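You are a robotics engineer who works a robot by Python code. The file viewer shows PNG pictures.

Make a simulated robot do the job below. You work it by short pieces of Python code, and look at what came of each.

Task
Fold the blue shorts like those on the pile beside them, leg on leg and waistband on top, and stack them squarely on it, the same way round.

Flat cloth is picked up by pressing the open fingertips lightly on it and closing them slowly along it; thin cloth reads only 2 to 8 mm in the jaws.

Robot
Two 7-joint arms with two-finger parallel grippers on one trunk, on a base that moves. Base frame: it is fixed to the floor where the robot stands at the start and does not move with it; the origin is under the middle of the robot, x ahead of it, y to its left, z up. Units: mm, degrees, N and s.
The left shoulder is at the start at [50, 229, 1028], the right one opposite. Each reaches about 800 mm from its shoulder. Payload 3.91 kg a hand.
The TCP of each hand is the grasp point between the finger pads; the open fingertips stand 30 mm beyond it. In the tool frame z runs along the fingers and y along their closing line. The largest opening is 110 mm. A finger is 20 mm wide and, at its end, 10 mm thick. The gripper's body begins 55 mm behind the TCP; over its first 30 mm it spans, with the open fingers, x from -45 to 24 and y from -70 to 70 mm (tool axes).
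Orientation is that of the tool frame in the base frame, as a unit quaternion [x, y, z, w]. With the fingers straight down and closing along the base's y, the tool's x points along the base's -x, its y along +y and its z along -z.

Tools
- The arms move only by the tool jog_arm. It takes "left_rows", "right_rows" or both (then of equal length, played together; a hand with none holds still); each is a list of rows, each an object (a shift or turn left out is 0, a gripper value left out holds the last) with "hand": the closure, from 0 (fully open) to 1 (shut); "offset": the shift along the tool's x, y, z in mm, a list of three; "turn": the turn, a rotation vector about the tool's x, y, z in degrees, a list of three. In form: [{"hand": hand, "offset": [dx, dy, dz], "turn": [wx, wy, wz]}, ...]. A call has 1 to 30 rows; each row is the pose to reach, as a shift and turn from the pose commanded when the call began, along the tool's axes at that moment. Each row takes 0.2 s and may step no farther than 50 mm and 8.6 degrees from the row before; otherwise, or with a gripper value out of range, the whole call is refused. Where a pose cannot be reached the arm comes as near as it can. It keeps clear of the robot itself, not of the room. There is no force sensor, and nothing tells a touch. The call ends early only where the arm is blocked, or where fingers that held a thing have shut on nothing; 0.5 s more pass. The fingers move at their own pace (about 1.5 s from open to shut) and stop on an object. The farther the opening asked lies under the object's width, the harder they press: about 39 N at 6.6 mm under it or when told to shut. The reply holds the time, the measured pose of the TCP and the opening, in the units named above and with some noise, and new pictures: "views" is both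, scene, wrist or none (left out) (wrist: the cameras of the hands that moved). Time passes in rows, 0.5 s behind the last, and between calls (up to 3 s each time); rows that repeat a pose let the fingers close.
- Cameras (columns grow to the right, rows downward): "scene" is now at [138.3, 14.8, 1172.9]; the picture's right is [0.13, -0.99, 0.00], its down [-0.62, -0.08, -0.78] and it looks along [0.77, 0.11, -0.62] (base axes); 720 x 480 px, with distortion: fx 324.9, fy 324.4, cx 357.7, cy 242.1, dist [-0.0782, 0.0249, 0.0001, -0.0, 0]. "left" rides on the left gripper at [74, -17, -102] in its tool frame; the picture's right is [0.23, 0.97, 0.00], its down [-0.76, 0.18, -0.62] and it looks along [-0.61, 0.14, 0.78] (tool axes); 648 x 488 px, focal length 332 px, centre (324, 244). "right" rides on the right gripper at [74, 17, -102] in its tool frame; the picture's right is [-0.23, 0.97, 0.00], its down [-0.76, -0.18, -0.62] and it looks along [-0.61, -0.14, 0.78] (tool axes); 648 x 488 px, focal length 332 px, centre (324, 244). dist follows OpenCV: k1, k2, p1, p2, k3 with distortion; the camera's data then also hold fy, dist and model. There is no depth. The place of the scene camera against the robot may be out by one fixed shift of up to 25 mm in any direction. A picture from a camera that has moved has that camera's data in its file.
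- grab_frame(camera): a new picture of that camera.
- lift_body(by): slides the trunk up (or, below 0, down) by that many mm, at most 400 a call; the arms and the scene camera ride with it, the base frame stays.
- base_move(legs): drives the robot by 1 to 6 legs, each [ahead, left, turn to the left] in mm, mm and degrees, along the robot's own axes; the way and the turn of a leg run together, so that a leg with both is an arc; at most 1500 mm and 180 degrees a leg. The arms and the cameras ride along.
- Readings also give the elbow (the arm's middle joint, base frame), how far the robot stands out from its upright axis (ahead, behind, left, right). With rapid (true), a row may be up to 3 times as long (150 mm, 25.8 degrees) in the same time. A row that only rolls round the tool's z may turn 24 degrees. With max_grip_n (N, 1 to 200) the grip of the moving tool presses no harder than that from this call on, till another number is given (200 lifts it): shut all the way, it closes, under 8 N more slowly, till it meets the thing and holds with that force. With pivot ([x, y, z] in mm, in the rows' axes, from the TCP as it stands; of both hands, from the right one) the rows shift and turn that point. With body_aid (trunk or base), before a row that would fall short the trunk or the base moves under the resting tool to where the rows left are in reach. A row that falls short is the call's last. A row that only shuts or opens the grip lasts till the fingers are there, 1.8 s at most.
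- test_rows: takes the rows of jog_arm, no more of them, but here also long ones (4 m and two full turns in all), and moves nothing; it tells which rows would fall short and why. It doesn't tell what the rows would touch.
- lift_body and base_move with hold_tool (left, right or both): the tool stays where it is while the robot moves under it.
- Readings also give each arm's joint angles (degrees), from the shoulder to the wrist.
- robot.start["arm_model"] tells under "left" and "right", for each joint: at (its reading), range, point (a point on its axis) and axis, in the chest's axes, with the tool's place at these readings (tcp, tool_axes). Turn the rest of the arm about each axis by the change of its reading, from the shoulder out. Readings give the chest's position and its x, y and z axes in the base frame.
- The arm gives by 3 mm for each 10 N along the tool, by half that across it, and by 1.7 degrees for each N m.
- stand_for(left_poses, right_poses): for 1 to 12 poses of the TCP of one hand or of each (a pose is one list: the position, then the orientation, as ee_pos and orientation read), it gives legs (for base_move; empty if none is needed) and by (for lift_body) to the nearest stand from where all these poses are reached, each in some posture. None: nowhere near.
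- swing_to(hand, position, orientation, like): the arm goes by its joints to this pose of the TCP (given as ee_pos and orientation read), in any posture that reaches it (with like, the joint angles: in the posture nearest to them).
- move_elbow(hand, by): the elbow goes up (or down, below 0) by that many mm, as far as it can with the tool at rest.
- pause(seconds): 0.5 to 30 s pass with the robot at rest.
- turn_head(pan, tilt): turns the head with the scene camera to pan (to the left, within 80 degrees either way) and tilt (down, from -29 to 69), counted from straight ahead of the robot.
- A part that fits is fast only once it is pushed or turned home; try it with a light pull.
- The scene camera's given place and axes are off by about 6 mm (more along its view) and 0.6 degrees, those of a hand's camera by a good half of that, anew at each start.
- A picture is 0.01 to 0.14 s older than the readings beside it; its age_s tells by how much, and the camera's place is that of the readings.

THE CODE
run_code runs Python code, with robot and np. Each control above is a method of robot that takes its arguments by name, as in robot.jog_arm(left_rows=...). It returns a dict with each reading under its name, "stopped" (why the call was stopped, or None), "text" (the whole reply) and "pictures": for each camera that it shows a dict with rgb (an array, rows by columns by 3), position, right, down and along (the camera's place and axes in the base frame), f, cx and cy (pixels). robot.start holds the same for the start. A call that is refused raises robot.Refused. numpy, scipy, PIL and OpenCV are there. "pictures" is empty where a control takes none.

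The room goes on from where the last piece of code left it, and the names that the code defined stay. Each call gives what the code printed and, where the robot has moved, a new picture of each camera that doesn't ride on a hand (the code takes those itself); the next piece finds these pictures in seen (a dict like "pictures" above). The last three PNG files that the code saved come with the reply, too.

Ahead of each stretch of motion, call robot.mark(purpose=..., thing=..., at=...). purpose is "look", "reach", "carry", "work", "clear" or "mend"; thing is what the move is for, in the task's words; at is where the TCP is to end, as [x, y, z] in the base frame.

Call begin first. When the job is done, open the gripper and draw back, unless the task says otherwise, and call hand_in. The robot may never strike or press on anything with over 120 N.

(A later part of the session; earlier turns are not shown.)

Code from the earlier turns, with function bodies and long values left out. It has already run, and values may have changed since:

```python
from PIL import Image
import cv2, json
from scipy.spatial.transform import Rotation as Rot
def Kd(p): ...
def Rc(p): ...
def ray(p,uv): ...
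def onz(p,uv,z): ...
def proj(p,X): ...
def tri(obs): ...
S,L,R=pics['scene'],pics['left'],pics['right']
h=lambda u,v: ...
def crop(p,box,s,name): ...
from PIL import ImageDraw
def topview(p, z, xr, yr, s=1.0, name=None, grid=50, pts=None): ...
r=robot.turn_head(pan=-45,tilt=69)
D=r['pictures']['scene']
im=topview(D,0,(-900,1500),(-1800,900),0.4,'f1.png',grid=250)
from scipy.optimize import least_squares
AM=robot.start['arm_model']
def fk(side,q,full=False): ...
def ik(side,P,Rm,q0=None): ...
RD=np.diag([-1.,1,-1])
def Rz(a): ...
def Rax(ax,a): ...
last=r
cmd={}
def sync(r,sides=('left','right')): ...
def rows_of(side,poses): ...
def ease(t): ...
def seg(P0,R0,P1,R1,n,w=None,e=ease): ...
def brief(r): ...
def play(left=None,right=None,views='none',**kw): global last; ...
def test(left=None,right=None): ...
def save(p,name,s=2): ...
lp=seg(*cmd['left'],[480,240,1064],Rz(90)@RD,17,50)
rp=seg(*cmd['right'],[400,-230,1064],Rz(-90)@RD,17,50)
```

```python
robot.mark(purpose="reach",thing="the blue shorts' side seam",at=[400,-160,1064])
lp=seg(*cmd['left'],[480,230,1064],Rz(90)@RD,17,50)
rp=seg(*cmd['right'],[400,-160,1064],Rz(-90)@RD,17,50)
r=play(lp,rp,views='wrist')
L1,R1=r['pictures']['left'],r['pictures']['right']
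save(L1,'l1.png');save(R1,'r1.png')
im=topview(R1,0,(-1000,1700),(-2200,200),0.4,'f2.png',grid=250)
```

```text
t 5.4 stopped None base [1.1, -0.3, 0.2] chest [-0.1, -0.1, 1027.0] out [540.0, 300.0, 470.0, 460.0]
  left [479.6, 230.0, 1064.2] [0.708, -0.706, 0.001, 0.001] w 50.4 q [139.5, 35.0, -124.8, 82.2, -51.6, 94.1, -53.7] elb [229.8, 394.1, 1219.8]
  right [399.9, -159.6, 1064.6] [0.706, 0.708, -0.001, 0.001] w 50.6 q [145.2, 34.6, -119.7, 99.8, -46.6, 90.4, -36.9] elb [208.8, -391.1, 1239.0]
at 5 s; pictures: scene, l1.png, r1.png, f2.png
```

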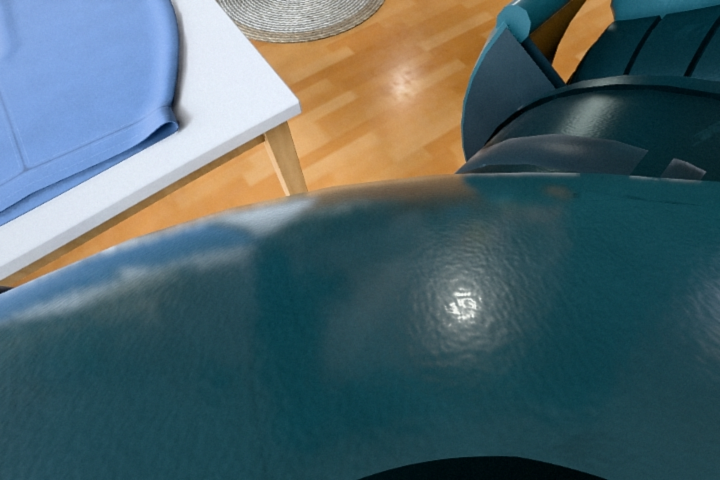

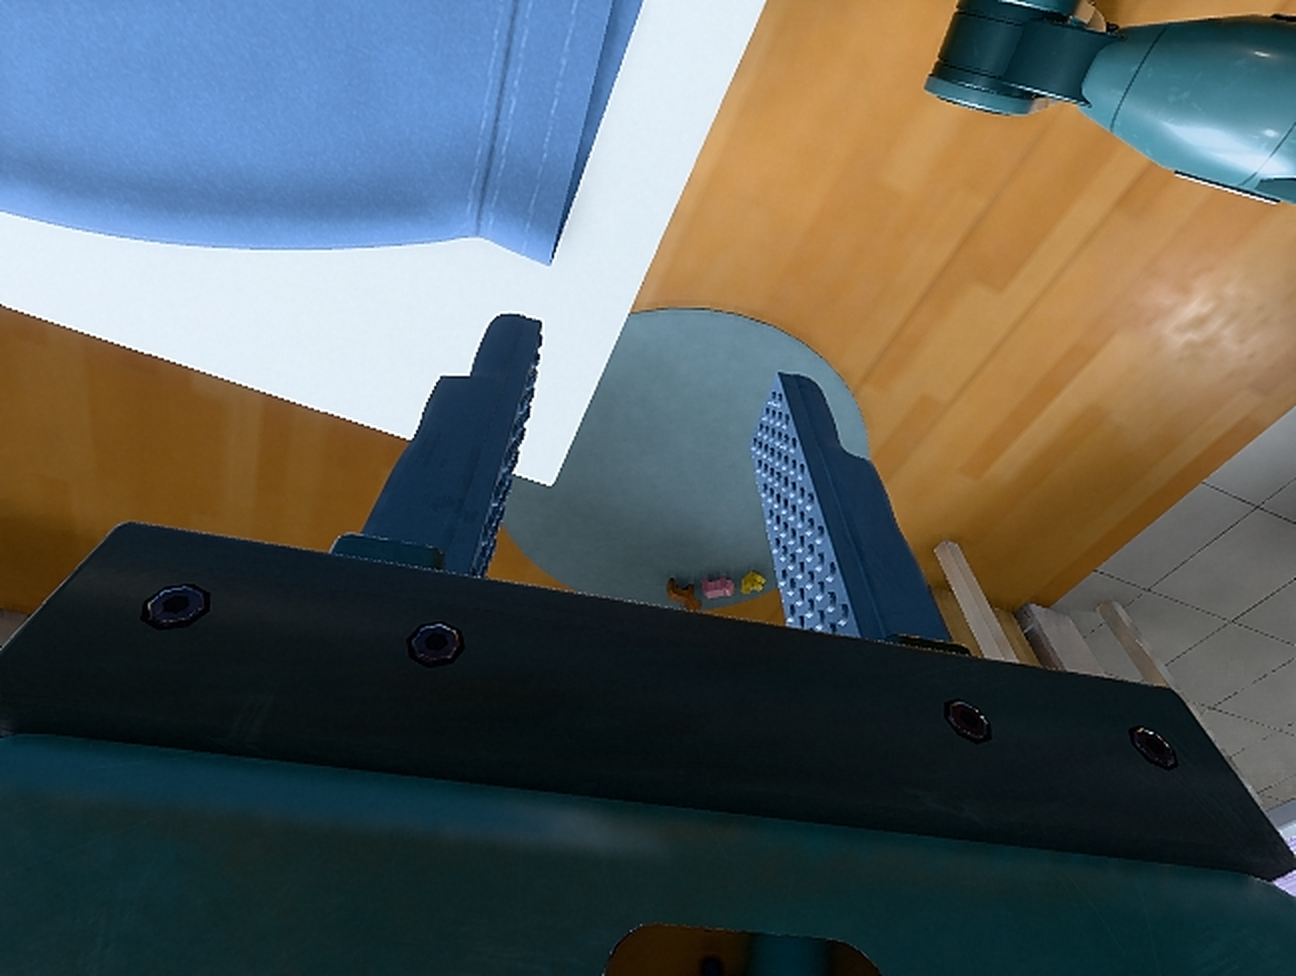

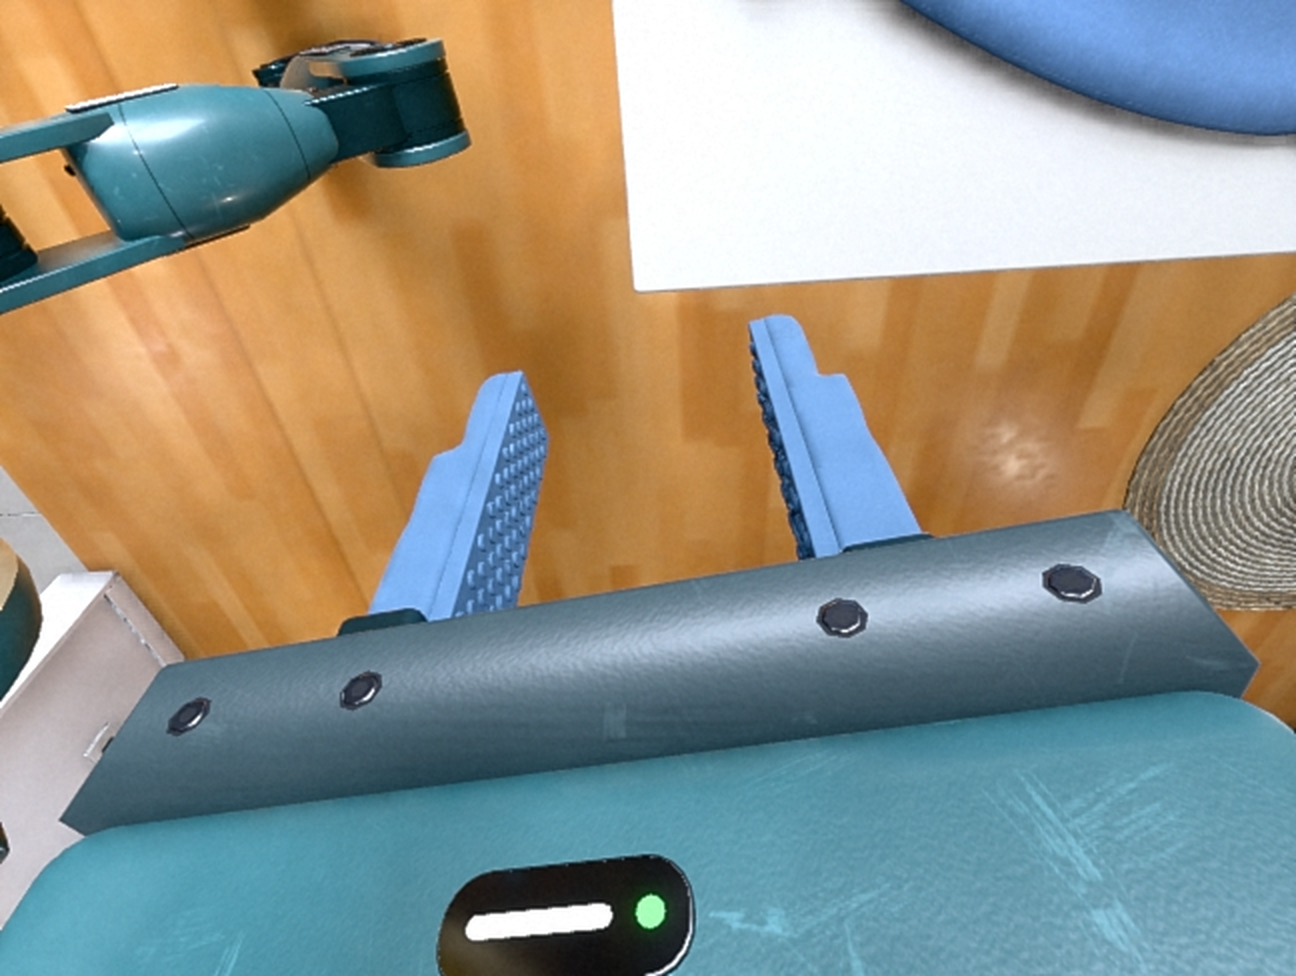

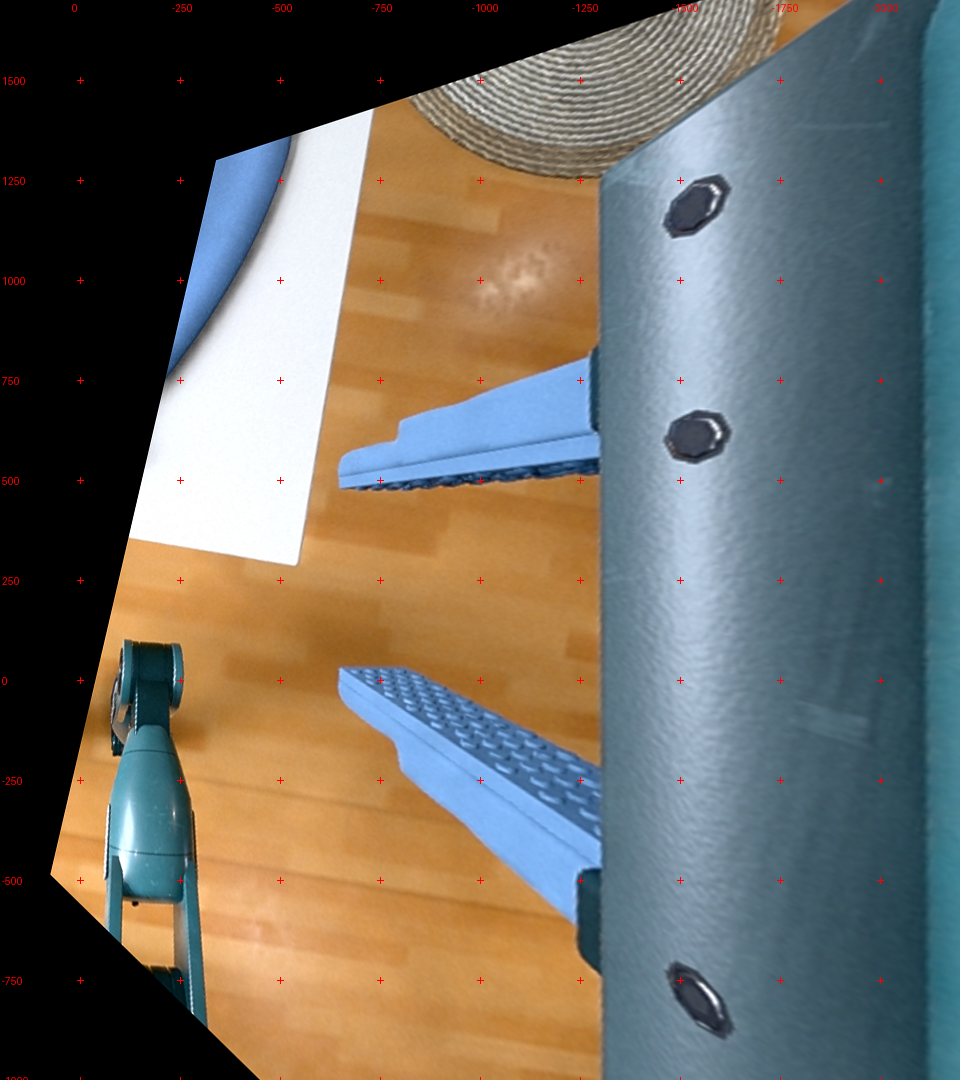

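```python
crop(R1,(300,130,340,160),20,'c1.png')
crop(L1,(256,225,296,255),20,'c2.png')
print('NR',tri([(R,h(524,165)),(R1,h(635,291))]), tri([(R,h(524,165)),(R1,h(635,291)),(S,h(1143,758)),(D,h(598,205))]), tri([(S,h(1143,758)),(D,h(598,205))]))
print('NL',tri([(L,h(958,276)),(L1,h(553,486))]), tri([(L,h(958,276)),(L1,h(553,486)),(S,h(287,526))]))
print('waist L',tri([(L,h(678,261)),(L1,h(551,265))]))
print('seam T',tri([(L,h(284,221)),(R,h(1088,318))]))
print({k:v for k,v in D.items() if k!='rgb'})
for z in (300,400,500): print('knee',z,onz(R1,h(458,90),z),onz(L1,h(930,70),z))
for z in (1000,1050,1100): print('chest',z,onz(D,h(300,465),z),onz(D,h(600,390),z),onz(D,h(10,580),z))
```

```text
NR (array([ 377.3, -229.6,  802.5]), [1.8, 1.8]) (array([ 378. , -233.9,  782.6]), [4.1, 4.0, 2.1, 1.7]) (array([ 382.1, -235.7,  776.1]), [0.0, 0.0])
NL (array([496.8, 451.2, 801.8]), [0.2, 0.2]) (array([498.3, 454. , 794.4]), [0.9, 3.0, 3.8])
waist L (array([520.3, 295.4, 807.7]), [0.7, 0.7])
seam T (array([546.5,  87.3, 802.5]), [1.6, 1.6])
{'position': array([  76.7,  -47.6, 1125.3]), 'right': array([-0.7, -0.7,  0. ]), 'down': array([-0.7,  0.7, -0.4]), 'along': array([ 0.3, -0.3, -0.9]), 'f': 324.9, 'cx': 357.7, 'cy': 242.1, 'fy': 324.4, 'dist': array([-0.1,  0. ,  0. , -0. ,  0. ]), 'model': 'radial', 'age_s': 0.046}
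knee 300 [ 182.4 -151.5  300. ] [173.5 177.5 300. ]
knee 400 [ 209.4 -143.9  400. ] [210.9 175.1 400. ]
knee 500 [ 236.5 -136.3  500. ] [248.2 172.6 500. ]
chest 1000 [ 178.  -22. 1000.] [ 145.1  -80.  1000. ] [ 199.9   36.4 1000. ]
chest 1050 [ 137.6  -32.2 1050. ] [ 117.8  -67.1 1050. ] [ 150.8    2.9 1050. ]
chest 1100 [  97.1  -42.4 1100. ] [  90.5  -54.1 1100. ] [ 101.6  -30.6 1100. ]
at 5 s; pictures: c1.png, c2.png
```

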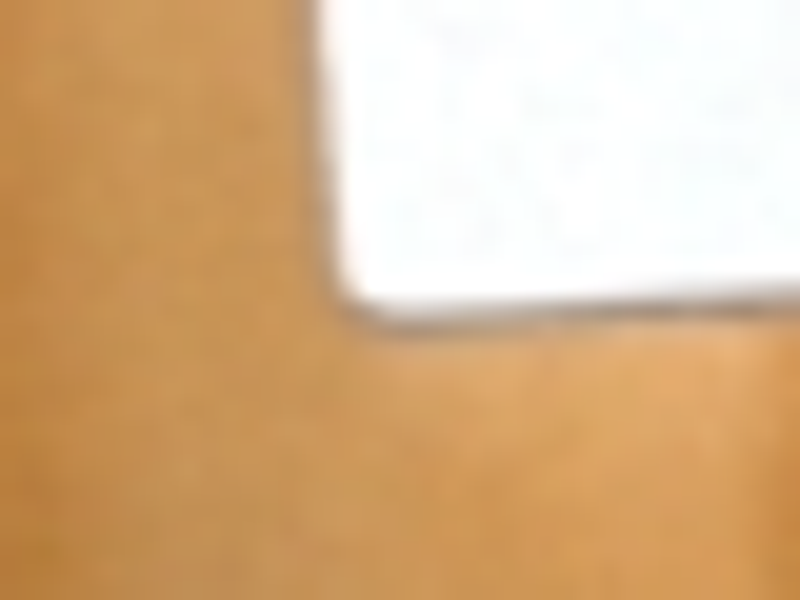

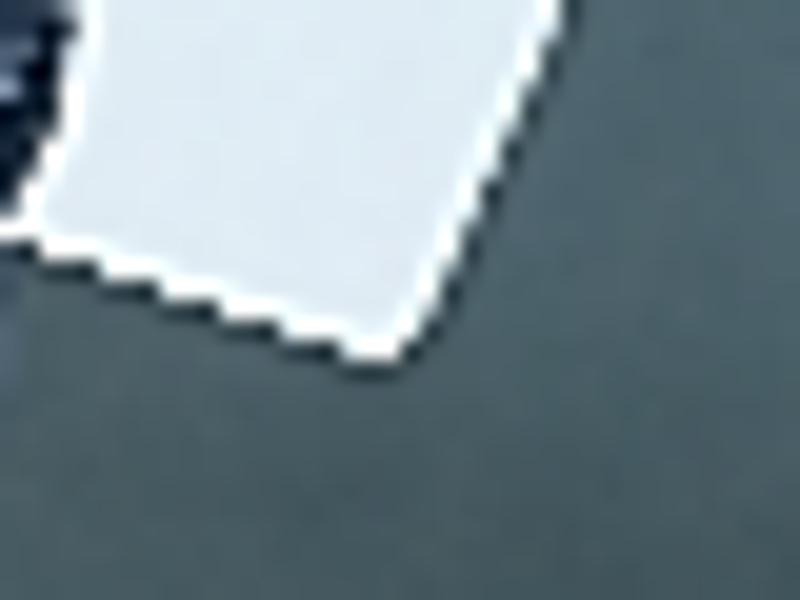

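```python
def leg_twist(a,b):
    # a,b: x,y,heading ; constant body twist
    th=np.radians(b[2]-a[2]);d=Rz(-a[2])[:2,:2]@(np.array(b[:2])-a[:2])
    if abs(th)<1e-6: return [float(d[0]),float(d[1]),0.]
    V=np.array([[np.sin(th),-(1-np.cos(th))],[1-np.cos(th),np.sin(th)]])/th
    v=np.linalg.solve(V,d);return [float(v[0]),float(v[1]),float(b[2]-a[2])]
def sim(a,legs,mode):
    out=[];p=np.array(a,float)
    for l in legs:
        h0=p[2]
        for i in range(50):
            hh=p[2]+l[2]/100 if mode=='twist' else h0
            p[:2]+=Rz(hh)[:2,:2]@np.array(l[:2])/50;p[2]+=l[2]/50;out.append(p.copy())
    return np.array(out)
TH=-10.3;eu=Rz(TH)[:,0];ev=Rz(TH)[:,1];C0=np.array([380.,-234,0])
def W(U,V,z=0): return C0+eu*U+ev*V+np.array([0,0,z])   # V from the right table edge
def T(P): d=np.array(P,float)-C0; return np.array([d@eu,d@ev,d[2]])
def clear(p):
    t=T([p[0],p[1],0]);return np.hypot(max(-t[0],0,t[0]-1045),max(-t[1],0,t[1]-705))
a=[1.1,-0.3,0.2];w=[110,-590,42];g=list(W(305,-430)[:2])+[79.7]
legs=[leg_twist(a,w),leg_twist(w,g)];print(legs,g)
for m in ('twist','disp'):
    o=sim(a,legs,m);print(m,o[-1],min(clear(p) for p in o))
robot.mark(purpose="reach",thing="the blue shorts, from the table's long side",at=[float(x) for x in W(465,-30,1064)])
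r=robot.turn_head(pan=-12,tilt=42)
r=robot.base_move(legs=legs);last=r;sync(r);brief(r)
S2=r['pictures']['scene'];save(S2,'s2.png')
```

```text
[[-113.18489361010401, -602.6423095833673, 41.8], [136.48173022505043, -498.92032404058, 37.7]] [np.float64(603.1999840696999), np.float64(-711.6052419219095), 79.7]
twist [ 603.2 -711.6   79.7] 385.46307424600417
disp [ 325.3 -882.8   79.7] 414.60945382838
t 17.0 stopped None base [607.4, -693.3, 81.0] chest [607.5, -694.5, 1027.0] out [540.0, 300.0, 470.0, 460.0]
  left [454.6, -184.6, 1064.0] [0.997, -0.077, 0.001, 0.0] w 50.4 q [139.5, 35.0, -124.8, 82.2, -51.6, 94.1, -53.8] elb [254.2, -406.0, 1219.9]
  right [827.6, -323.9, 1064.2] [0.076, 0.997, -0.001, 0.001] w 50.6 q [145.2, 34.6, -119.8, 99.8, -46.6, 90.4, -37.0] elb [1026.0, -548.0, 1239.1]
at 17 s; pictures: scene, s2.png
```

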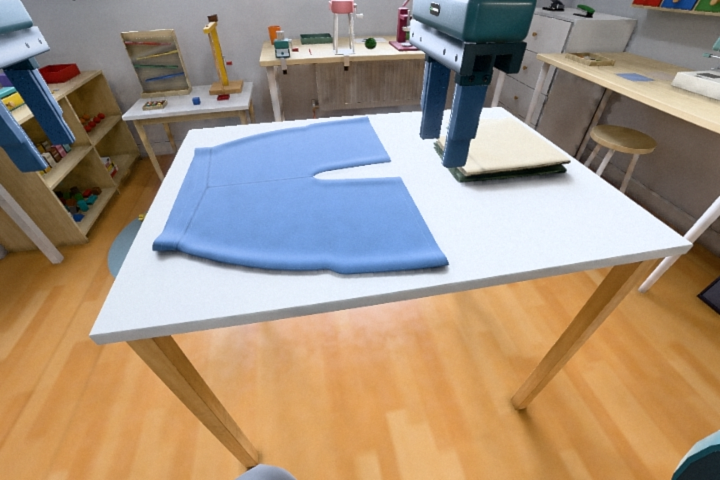

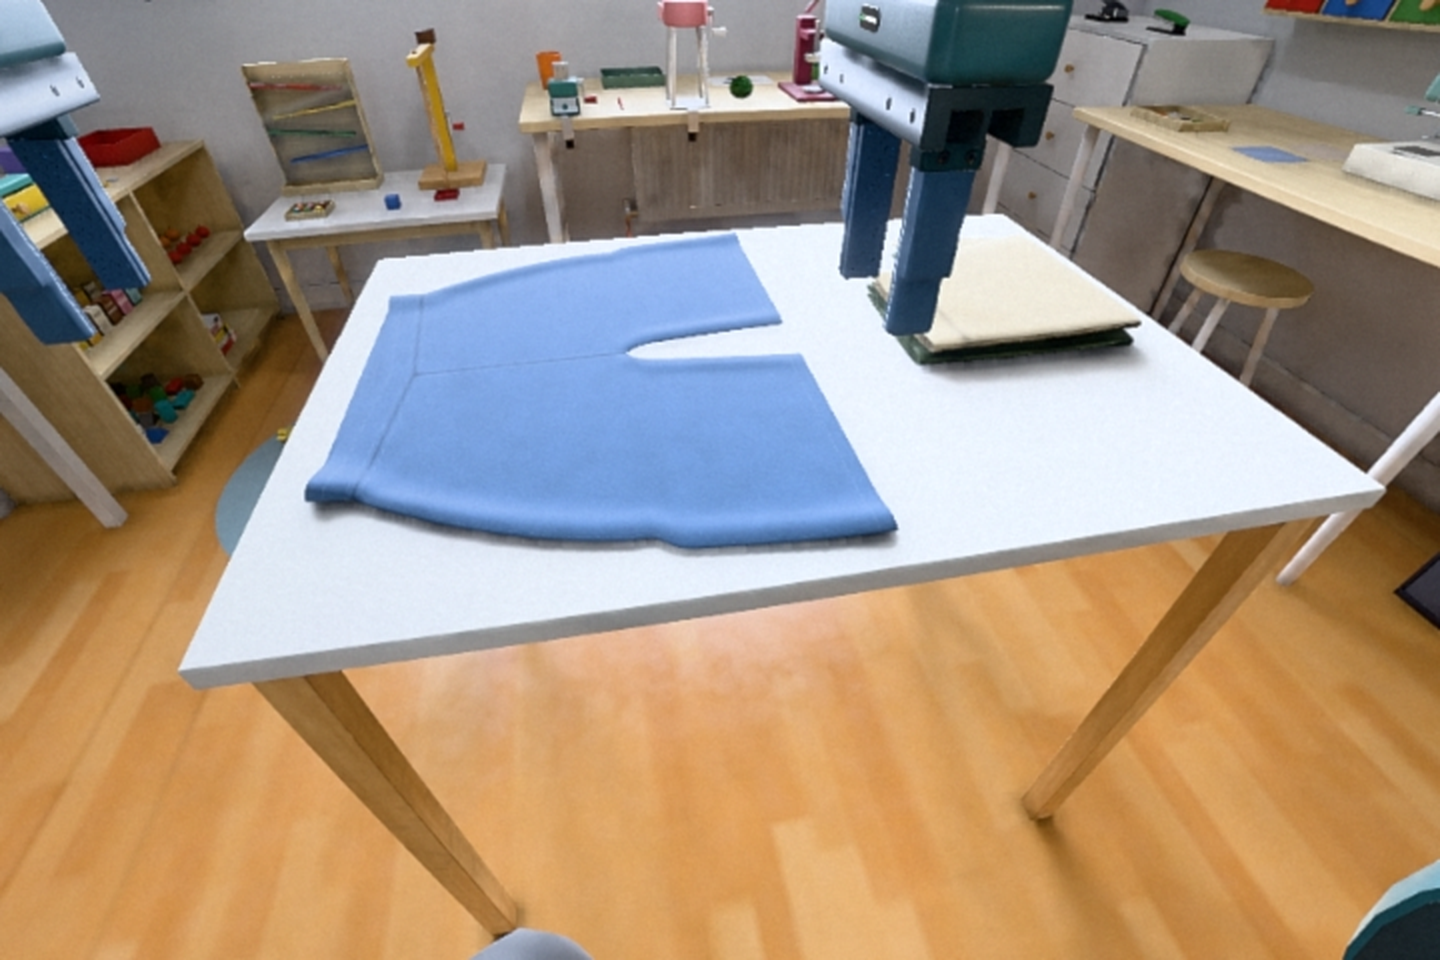

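```python
L2=robot.grab_frame(camera='left')['pictures']['left'];R2=robot.grab_frame(camera='right')['pictures']['right']
for n,a_,b_ in [('NL',(287,526),(379,259)),('NR',(1143,758),(179,669)),('FR',(1041,250),(1385,490)),('FL',(677,210),(1002,213)),('seamT',(693,526),(414,374)),('crotch',(760,398),(626,351)),('hemR',(1044,358),(897,525)),('hemRin',(825,331),(802,354)),('hemLin',(770,322),(781,323)),('pile far right',(887,224),(1140,322)),('pile near right',(873,282),(930,348))]:
    X,e=tri([(S,h(*a_)),(S2,h(*b_))]);print(n,X,e,T(X))
save(L2,'l2.png');save(R2,'r2.png');crop(S2,(420,105,590,195),8,'c1.png')
```

```text
NL [511.5 464.5 787.5] [6.0, 6.0] [  4.4 710.7 787.5]
NR [ 382.  -223.3  787.5] [8.7, 8.7] [  0.1  10.9 787.5]
FR [1346.8 -404.6  798.7] [2.0, 2.0] [981.7   5.  798.7]
FL [1483.8  278.   797.9] [2.3, 2.3] [994.5 701.1 797.9]
seamT [555.4  94.1 794.9] [6.2, 6.2] [113.9 354.1 794.9]
crotch [779.5  53.5 795.1] [6.8, 6.8] [341.6 354.3 795.1]
hemR [ 904.  -290.6  806.2] [4.6, 4.6] [525.6  38.  806.2]
hemRin [958.9 -20.3 796.6] [4.5, 4.5] [531.3 313.8 796.6]
hemLin [969.3  53.9 797.8] [2.4, 2.4] [528.3 388.6 797.8]
pile far right [1334.7 -127.1  828.6] [0.8, 0.8] [920.2 275.9 828.6]
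pile near right [1074.   -88.1  821.6] [1.2, 1.2] [656.7 267.7 821.6]
at 17 s; pictures: l2.png, r2.png, c1.png
```

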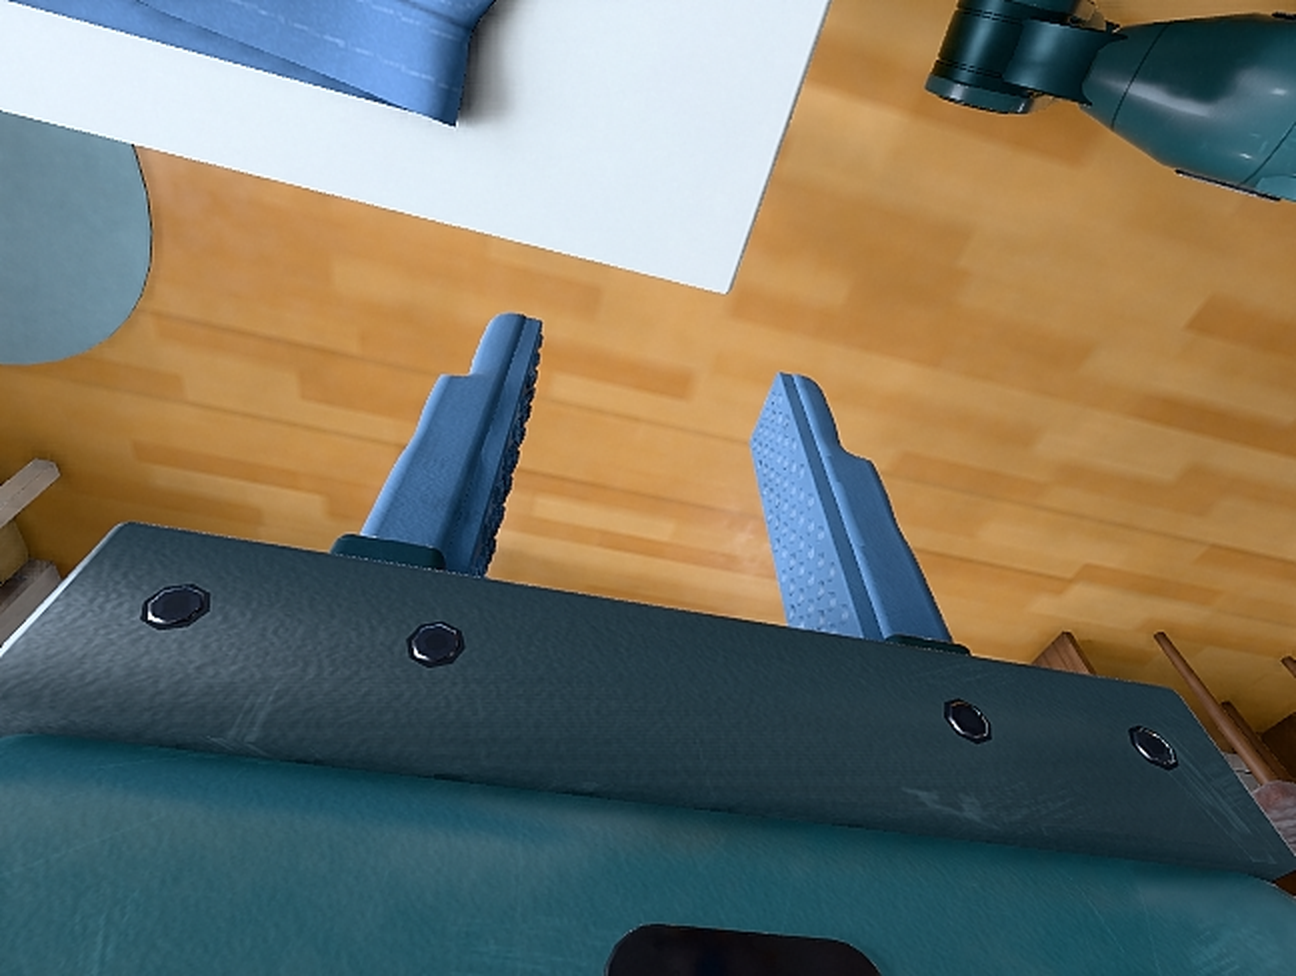

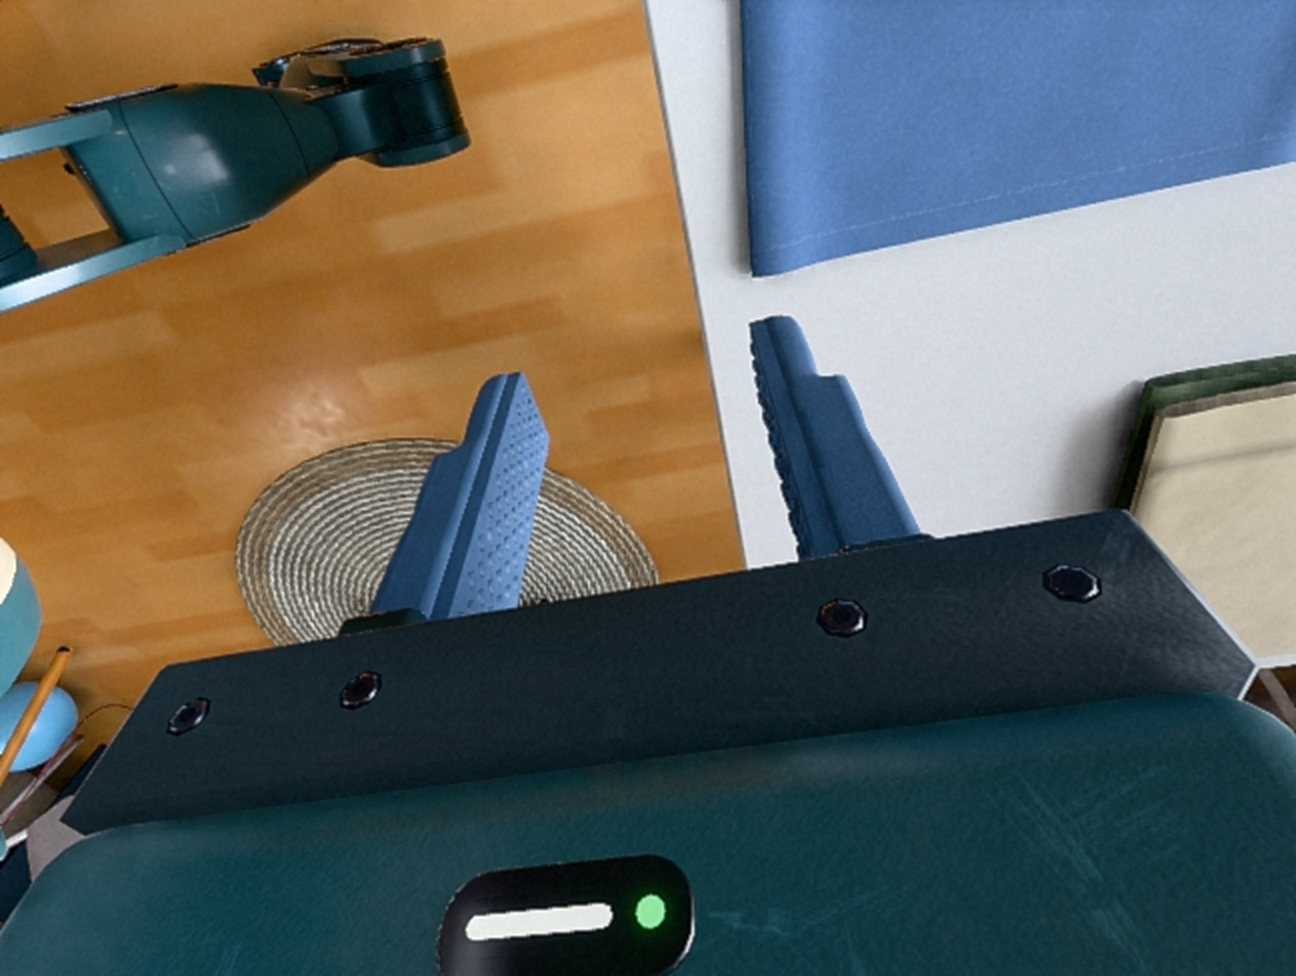

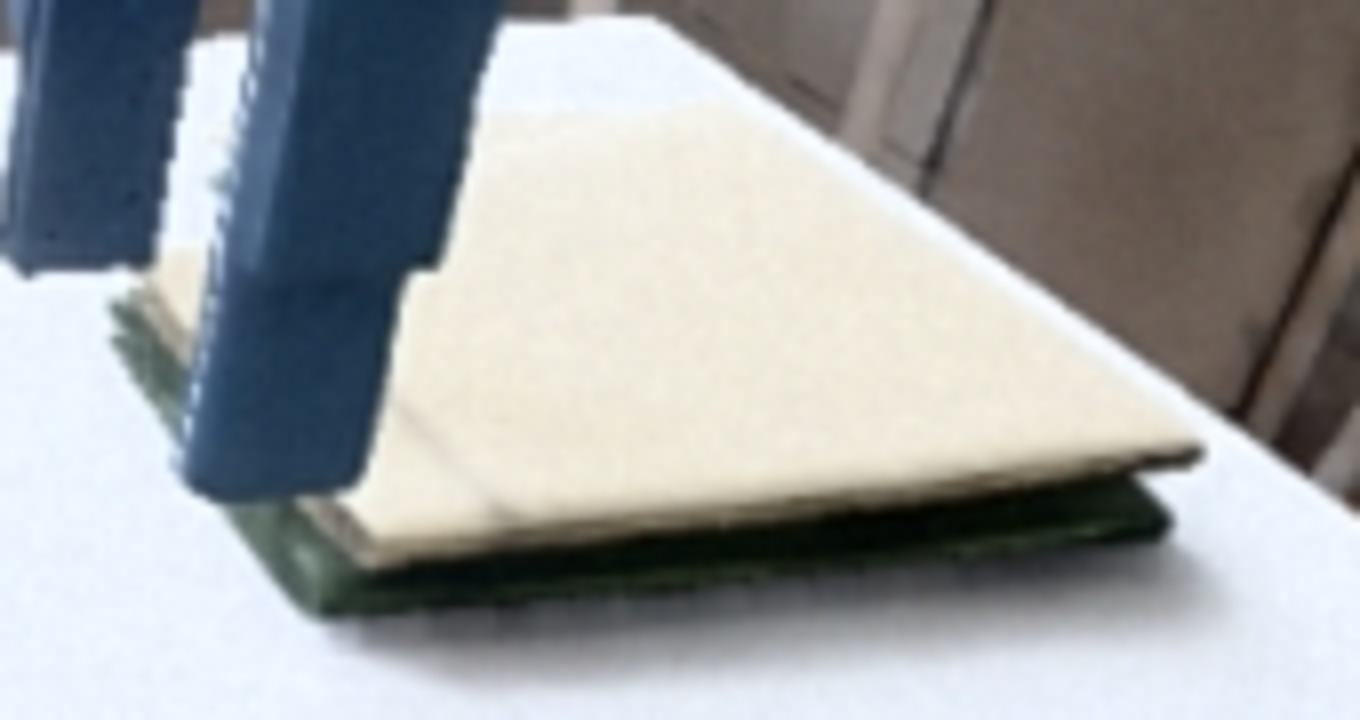

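```python
def tips(P,Rm,w):
    return np.array([np.array(P)+Rm@np.array([x,sy*y,30]) for sy in (-1,1) for x,y in ((-10,w/2),(10,w/2),(10,w/2+10),(-10,w/2+10))])
def pose(r,s): return np.array(r[s+'_ee_pos'],float),Rot.from_quat(r[s+'_orientation']).as_matrix(),r[s+'_gripper_width']
def over(p,Xs,box,s,name=None):
    im=Image.fromarray(p['rgb']).crop(box); im=im.resize((im.width*s,im.height*s),Image.BICUBIC);dr=ImageDraw.Draw(im)
    for i,(u,v) in enumerate(proj(p,Xs)):
        a,b=(u+.5-box[0])*s,(v+.5-box[1])*s;dr.ellipse([a-3,b-3,a+3,b+3],fill=(255,0,0));dr.text((a+4,b),str(i),fill=(255,255,0))
    if name: im.save(name)
    return im
def montage(ims,cols,name):
    w=max(i.width for i in ims);hh=max(i.height for i in ims);rows=(len(ims)+cols-1)//cols
    M=Image.new('RGB',(w*cols,hh*rows))
    for k,i in enumerate(ims): M.paste(i,((k%cols)*w,(k//cols)*hh))
    M.save(name)
st=robot.start
montage([over(S,tips(*pose(st,'left')),(115,115,255,175),5),over(S,tips(*pose(st,'right')),(525,150,720,210),4),
 over(S2,tips(*pose(last,'left')),(0,115,140,180),5),over(S2,tips(*pose(last,'right')),(390,110,530,175),5),
 over(L2,tips(*pose(last,'left')),(230,145,430,240),4),over(R2,tips(*pose(last,'right')),(220,145,420,240),4)],2,'m.png')
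```

```text
at 17 s; pictures: m.png
```

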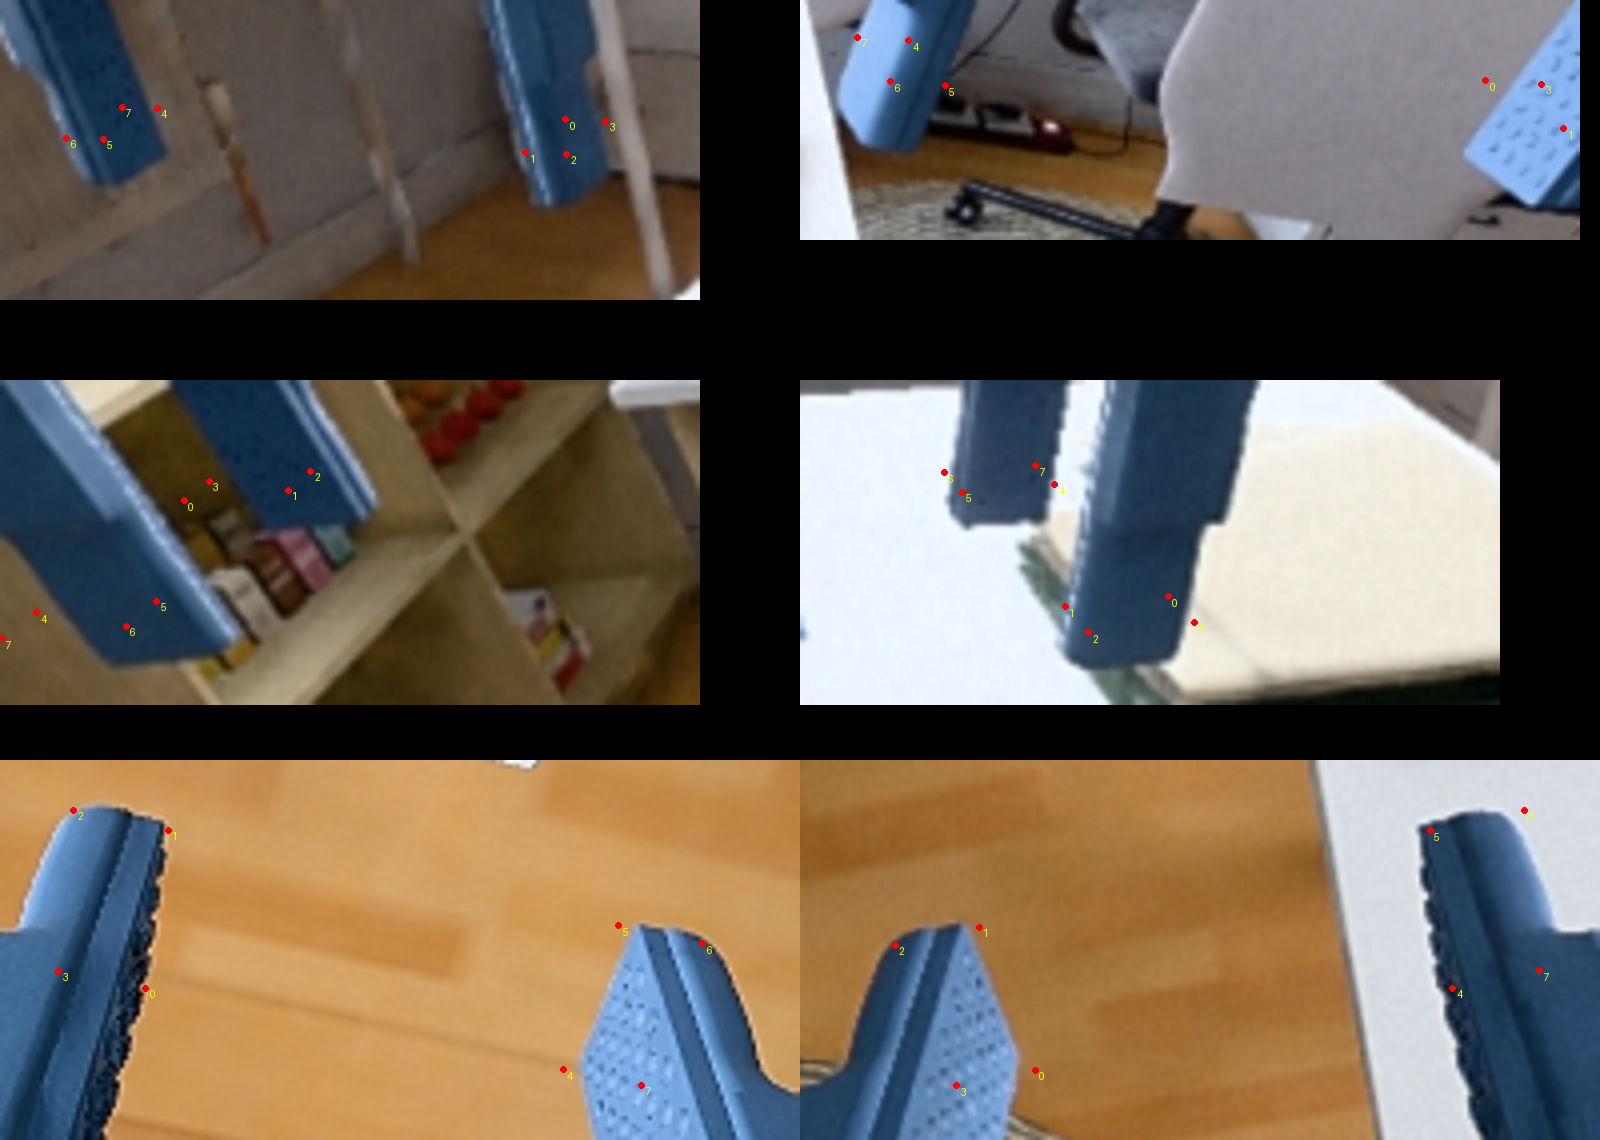

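```python
def mp(x,y,box,s,o): return ((x-o[0])/s+box[0]-.5,(y-o[1])/s+box[1]-.5)
IM={'S':(S,'scene',0.2,0),'D':(D,'scene',0.2,0),'S2':(S2,'scene',81.,1),'L':(L,'left',0,0),'L1':(L1,'left',0,0),'L2':(L2,'left',0,1),'R':(R,'right',0,0),'R1':(R1,'right',0,0),'R2':(R2,'right',0,1)}
# tool-error group per picture
TG={'L':'l0','R':'r0','L1':'l1','L2':'l1','R1':'r1','R2':'r1'}
HD={'L':0.2,'R':0.2,'L1':0.2,'R1':0.2,'L2':81.,'R2':81.}
tipobs=[]
for img,rr,side,g,box,s,o,pp in [('S',st,'left','l0',(115,115),5,(0,0),{4:(166,155),5:(113,186),1:(537,207)}),
 ('S',st,'right','r0',(525,150),4,(800,0),{0:(1464,154),1:(1535,206),5:(920,148)}),
 ('S2',last,'left','l1',(0,115),5,(0,380),{0:(258,529),1:(361,522),5:(240,636)}),
 ('S2',last,'right','r1',(390,110),5,(800,380),{5:(965,527),4:(1048,521),1:(1063,646)}),
 ('L2',last,'left','l1',(230,145),4,(0,760),{1:(167,822),5:(639,923),4:(580,1062)}),
 ('R2',last,'right','r1',(220,145),4,(800,760),{1:(964,922),0:(1018,1055),5:(1419,826)})]:
    tp=tips(*pose(rr,side))
    for i,xy in pp.items(): tipobs.append((img,g,tp[i],mp(*xy,box,s,o),rr['robot x, y, heading'][2]))
obs={'NL':{'S':h(287,526),'S2':h(379,259),'L':h(958,276),'L1':h(553,486)},
 'NR':{'S':h(1143,758),'S2':h(179,669),'R':h(524,165),'R1':h(635,291),'D':h(598,205),'L2':h(727,294)},
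 'FR':{'S':h(1041,250),'S2':h(1385,490)},'FL':{'S':h(677,210),'S2':h(1002,213)},
 'seamT':{'S':h(693,526),'S2':h(414,374),'L':h(284,221),'R':h(1088,318),'D':h(53,340)},
 'crotch':{'S':h(760,398),'S2':h(626,351)},
 'waistL':{'S':h(455,520),'L':h(678,261),'L1':h(551,265)},
 'pileNR':{'S':h(873,282),'S2':h(933,347),'R2':h(1165,417)},
 'pileFR':{'S':h(887,224),'S2':h(1140,322)}}
def solveBA():
    names=list(obs);free=[n for n in names if n not in('NL','NR','FR','FL')]
    groups=sorted(set(TG.values()))
    spec=[('shift',3,14.),('scene_t',3,5.),('scene_r',3,.5),('left_t',3,2.5),('left_r',3,.3),('right_t',3,2.5),('right_r',3,.3),('b1_t',2,2.),('b1_r',1,.15)]
    for g in groups: spec+= [(g+'_t',3,2.2),(g+'_r',3,.2)]
    x0=[];idx={};sig=[]
    for n,k,sg in spec: idx[n]=slice(len(x0),len(x0)+k);x0+=[0]*k;sig+=[sg]*k
    npri=len(x0);idx['tab']=slice(len(x0),len(x0)+6);x0+=[380,-230,790,-10.3,1000,700]
    for n in free: idx[n]=slice(len(x0),len(x0)+3);x0+=list(tri([(IM[i][0],uv) for i,uv in obs[n].items()])[0])
    def cam(x,i):
        p,kind,hd,b=IM[i];q=dict(p);R_=Rc(p);pos=np.array(p['position'],float)+R_@x[idx[kind+'_t']]
        R_=R_@Rot.from_rotvec(np.radians(x[idx[kind+'_r']])).as_matrix()
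        if kind=='scene': pos=pos+Rz(hd)@x[idx['shift']]
        else:
            g=TG[i];pos=pos+Rz(HD[i])@x[idx[g+'_t']];R_=Rot.from_rotvec(Rz(HD[i])@np.radians(x[idx[g+'_r']])).as_matrix()@R_
        q['position']=pos;q['right'],q['down'],q['along']=R_.T;return q
    def lm(x,n):
        t=x[idx['tab']]
        if n in free: return x[idx[n]]
        a,b={'NR':(0,0),'NL':(0,1),'FR':(1,0),'FL':(1,1)}[n];return t[:3]+Rz(t[3])@np.array([a*t[4],b*t[5],0])
    def f(x):
        cs={i:cam(x,i) for i in IM};res=[x[:npri]/np.array(sig)]
        for n in names:
            for i,uv in obs[n].items():
                X=lm(x,n)
                if IM[i][3]==0: X=Rz(x[idx['b1_r']][0])@(X-[607,-693,0])+[607,-693,0]+np.r_[x[idx['b1_t']],0]
                res.append((proj(cs[i],X)[0]-uv)/0.8)
        for i,g,X,uv,hd in tipobs: res.append((proj(cs[i],X+Rz(hd)@x[idx[g+'_t']])[0]-uv)/1.5)
        return np.concatenate(res)
    s=least_squares(f,np.array(x0,float),loss='soft_l1',f_scale=2);x=s.x
    sd=np.sqrt(np.diag(np.linalg.inv(s.jac.T@s.jac)))
    for n in idx: print(n,np.round(x[idx[n]],2).tolist(),np.round(sd[idx[n]],1).tolist())
    print('rms',np.sqrt(np.mean(s.fun[npri:]**2)))
    return {n:x[idx[n]] for n in idx}
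CAL=solveBA()
```

```text
shift [5.34, 3.6, -5.69] [3.0, 3.5, 6.1]
scene_t [4.74, -12.9, -13.78] [3.4, 4.0, 4.9]
scene_r [-0.54, -0.52, -0.49] [0.1, 0.2, 0.1]
left_t [-1.58, -0.92, 3.78] [0.9, 0.8, 1.7]
left_r [-0.34, 0.24, -0.07] [0.2, 0.2, 0.2]
right_t [0.82, 1.47, -1.84] [0.9, 0.8, 1.5]
right_r [0.01, 0.28, -0.02] [0.2, 0.2, 0.2]
b1_t [-4.98, -1.71] [2.4, 1.9]
b1_r [-0.03] [0.1]
l0_t [-3.17, 2.44, -1.32] [2.0, 1.9, 1.5]
l0_r [0.19, -0.01, -0.05] [0.2, 0.2, 0.2]
l1_t [3.89, -1.14, -0.44] [1.9, 1.7, 1.4]
l1_r [0.11, -0.09, 0.15] [0.2, 0.2, 0.2]
r0_t [-0.67, 2.09, -0.59] [1.7, 1.7, 1.5]
r0_r [0.05, -0.11, 0.01] [0.2, 0.2, 0.2]
r1_t [1.59, 2.72, 2.91] [1.7, 1.7, 1.6]
r1_r [0.1, -0.03, 0.07] [0.2, 0.2, 0.2]
tab [384.71, -226.52, 798.86, -9.67, 991.56, 693.85] [2.0, 2.0, 2.3, 0.2, 5.6, 3.7]
seamT [550.52, 95.92, 804.35] [2.1, 2.3, 2.4]
crotch [774.23, 58.84, 803.57] [2.4, 2.9, 3.1]
waistL [527.17, 301.89, 802.11] [2.8, 3.0, 3.1]
pileNR [1077.37, -77.38, 826.02] [3.4, 2.8, 3.0]
pileFR [1338.97, -112.59, 830.56] [5.8, 3.9, 3.5]
rms 0.9157184111157453
at 17 s; pictures: none, as the robot has not moved
```

```python
def fix(p,kind,hd):
    q=dict(p);R_=Rc(p);pos=np.array(p['position'],float)+R_@CAL[kind+'_t']
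    R_=R_@Rot.from_rotvec(np.radians(CAL[kind+'_r'])).as_matrix()
    if kind=='scene': pos=pos+Rz(hd)@CAL['shift']
    q['position']=pos;q['right'],q['down'],q['along']=R_.T;return q
ZT=799.;TH=-9.7;eu=Rz(TH)[:,0];ev=Rz(TH)[:,1];ez=np.array([0,0,1.]);C0=np.array([381.,-228,0])
def tv(p,z,Ur=(-50,1050),Vr=(-50,750),s=1.3,name=None,grid=50,pts=None):
    # picture: right=+U, up=+V
    Wd=int((Ur[1]-Ur[0])*s);H=int((Vr[1]-Vr[0])*s)
    u,v=np.meshgrid(np.arange(Wd),np.arange(H))
    X=C0+(Ur[0]+u/s)[...,None]*eu+(Vr[1]-v/s)[...,None]*ev+z*ez;X=X.reshape(-1,3)
    Xc=(X-p['position'])@Rc(p);K,d=Kd(p)
    x=Xc[:,0]/Xc[:,2];y=Xc[:,1]/Xc[:,2];r2=x*x+y*y;k=1+d[0]*r2+d[1]*r2*r2
    mx=(K[0,0]*x*k+K[0,2]);my=(K[1,1]*y*k+K[1,2]);mx[Xc[:,2]<=1]=-9
    im=Image.fromarray(cv2.remap(p['rgb'],mx.reshape(H,Wd).astype('f'),my.reshape(H,Wd).astype('f'),cv2.INTER_CUBIC));dr=ImageDraw.Draw(im)
    if grid:
        gus=range(int(np.ceil(Ur[0]/grid))*grid,int(Ur[1]),grid);gvs=range(int(np.ceil(Vr[0]/grid))*grid,int(Vr[1]),grid)
        for gu in gus:
            dr.text(((gu-Ur[0])*s-8,2),str(gu),fill=(255,0,0))
            for gv in gvs:
                a,b=(gu-Ur[0])*s,(Vr[1]-gv)*s;dr.line([a-3,b,a+3,b],fill=(255,0,0));dr.line([a,b-3,a,b+3],fill=(255,0,0))
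        for gv in gvs: dr.text((2,(Vr[1]-gv)*s-5),str(gv),fill=(255,0,0))
    if pts is not None:
        for q in pts:
            a,b=(q[0]-Ur[0])*s,(Vr[1]-q[1])*s;dr.ellipse([a-4,b-4,a+4,b+4],outline=(0,200,0),width=2)
    if name: im.save(name)
    return im
Sf,S2f=fix(S,'scene',.2),fix(S2,'scene',81.)
L2f,R2f=fix(L2,'left',81),fix(R2,'right',81)
tv(S2f,804,name='t2.png');
montage([tv(Sf,828,(600,1000),(220,620),2),tv(S2f,828,(600,1000),(220,620),2),tv(Sf,803,(600,1000),(220,620),2),tv(S2f,803,(600,1000),(220,620),2)],2,'t3.png')
montage([tv(L2f,807,(-30,270),(-30,270),2.5),tv(R2f,807,(400,700),(-30,270),2.5)],2,'t4.png')
print(T(last['left_ee_pos']),T(last['right_ee_pos']),T(last['chest position']))
```

```text
[  65.2   55.2 1064. ] [ 456.4  -19.3 1064.2] [ 301.9 -421.7 1027. ]
at 17 s; pictures: t2.png, t3.png, t4.png
```

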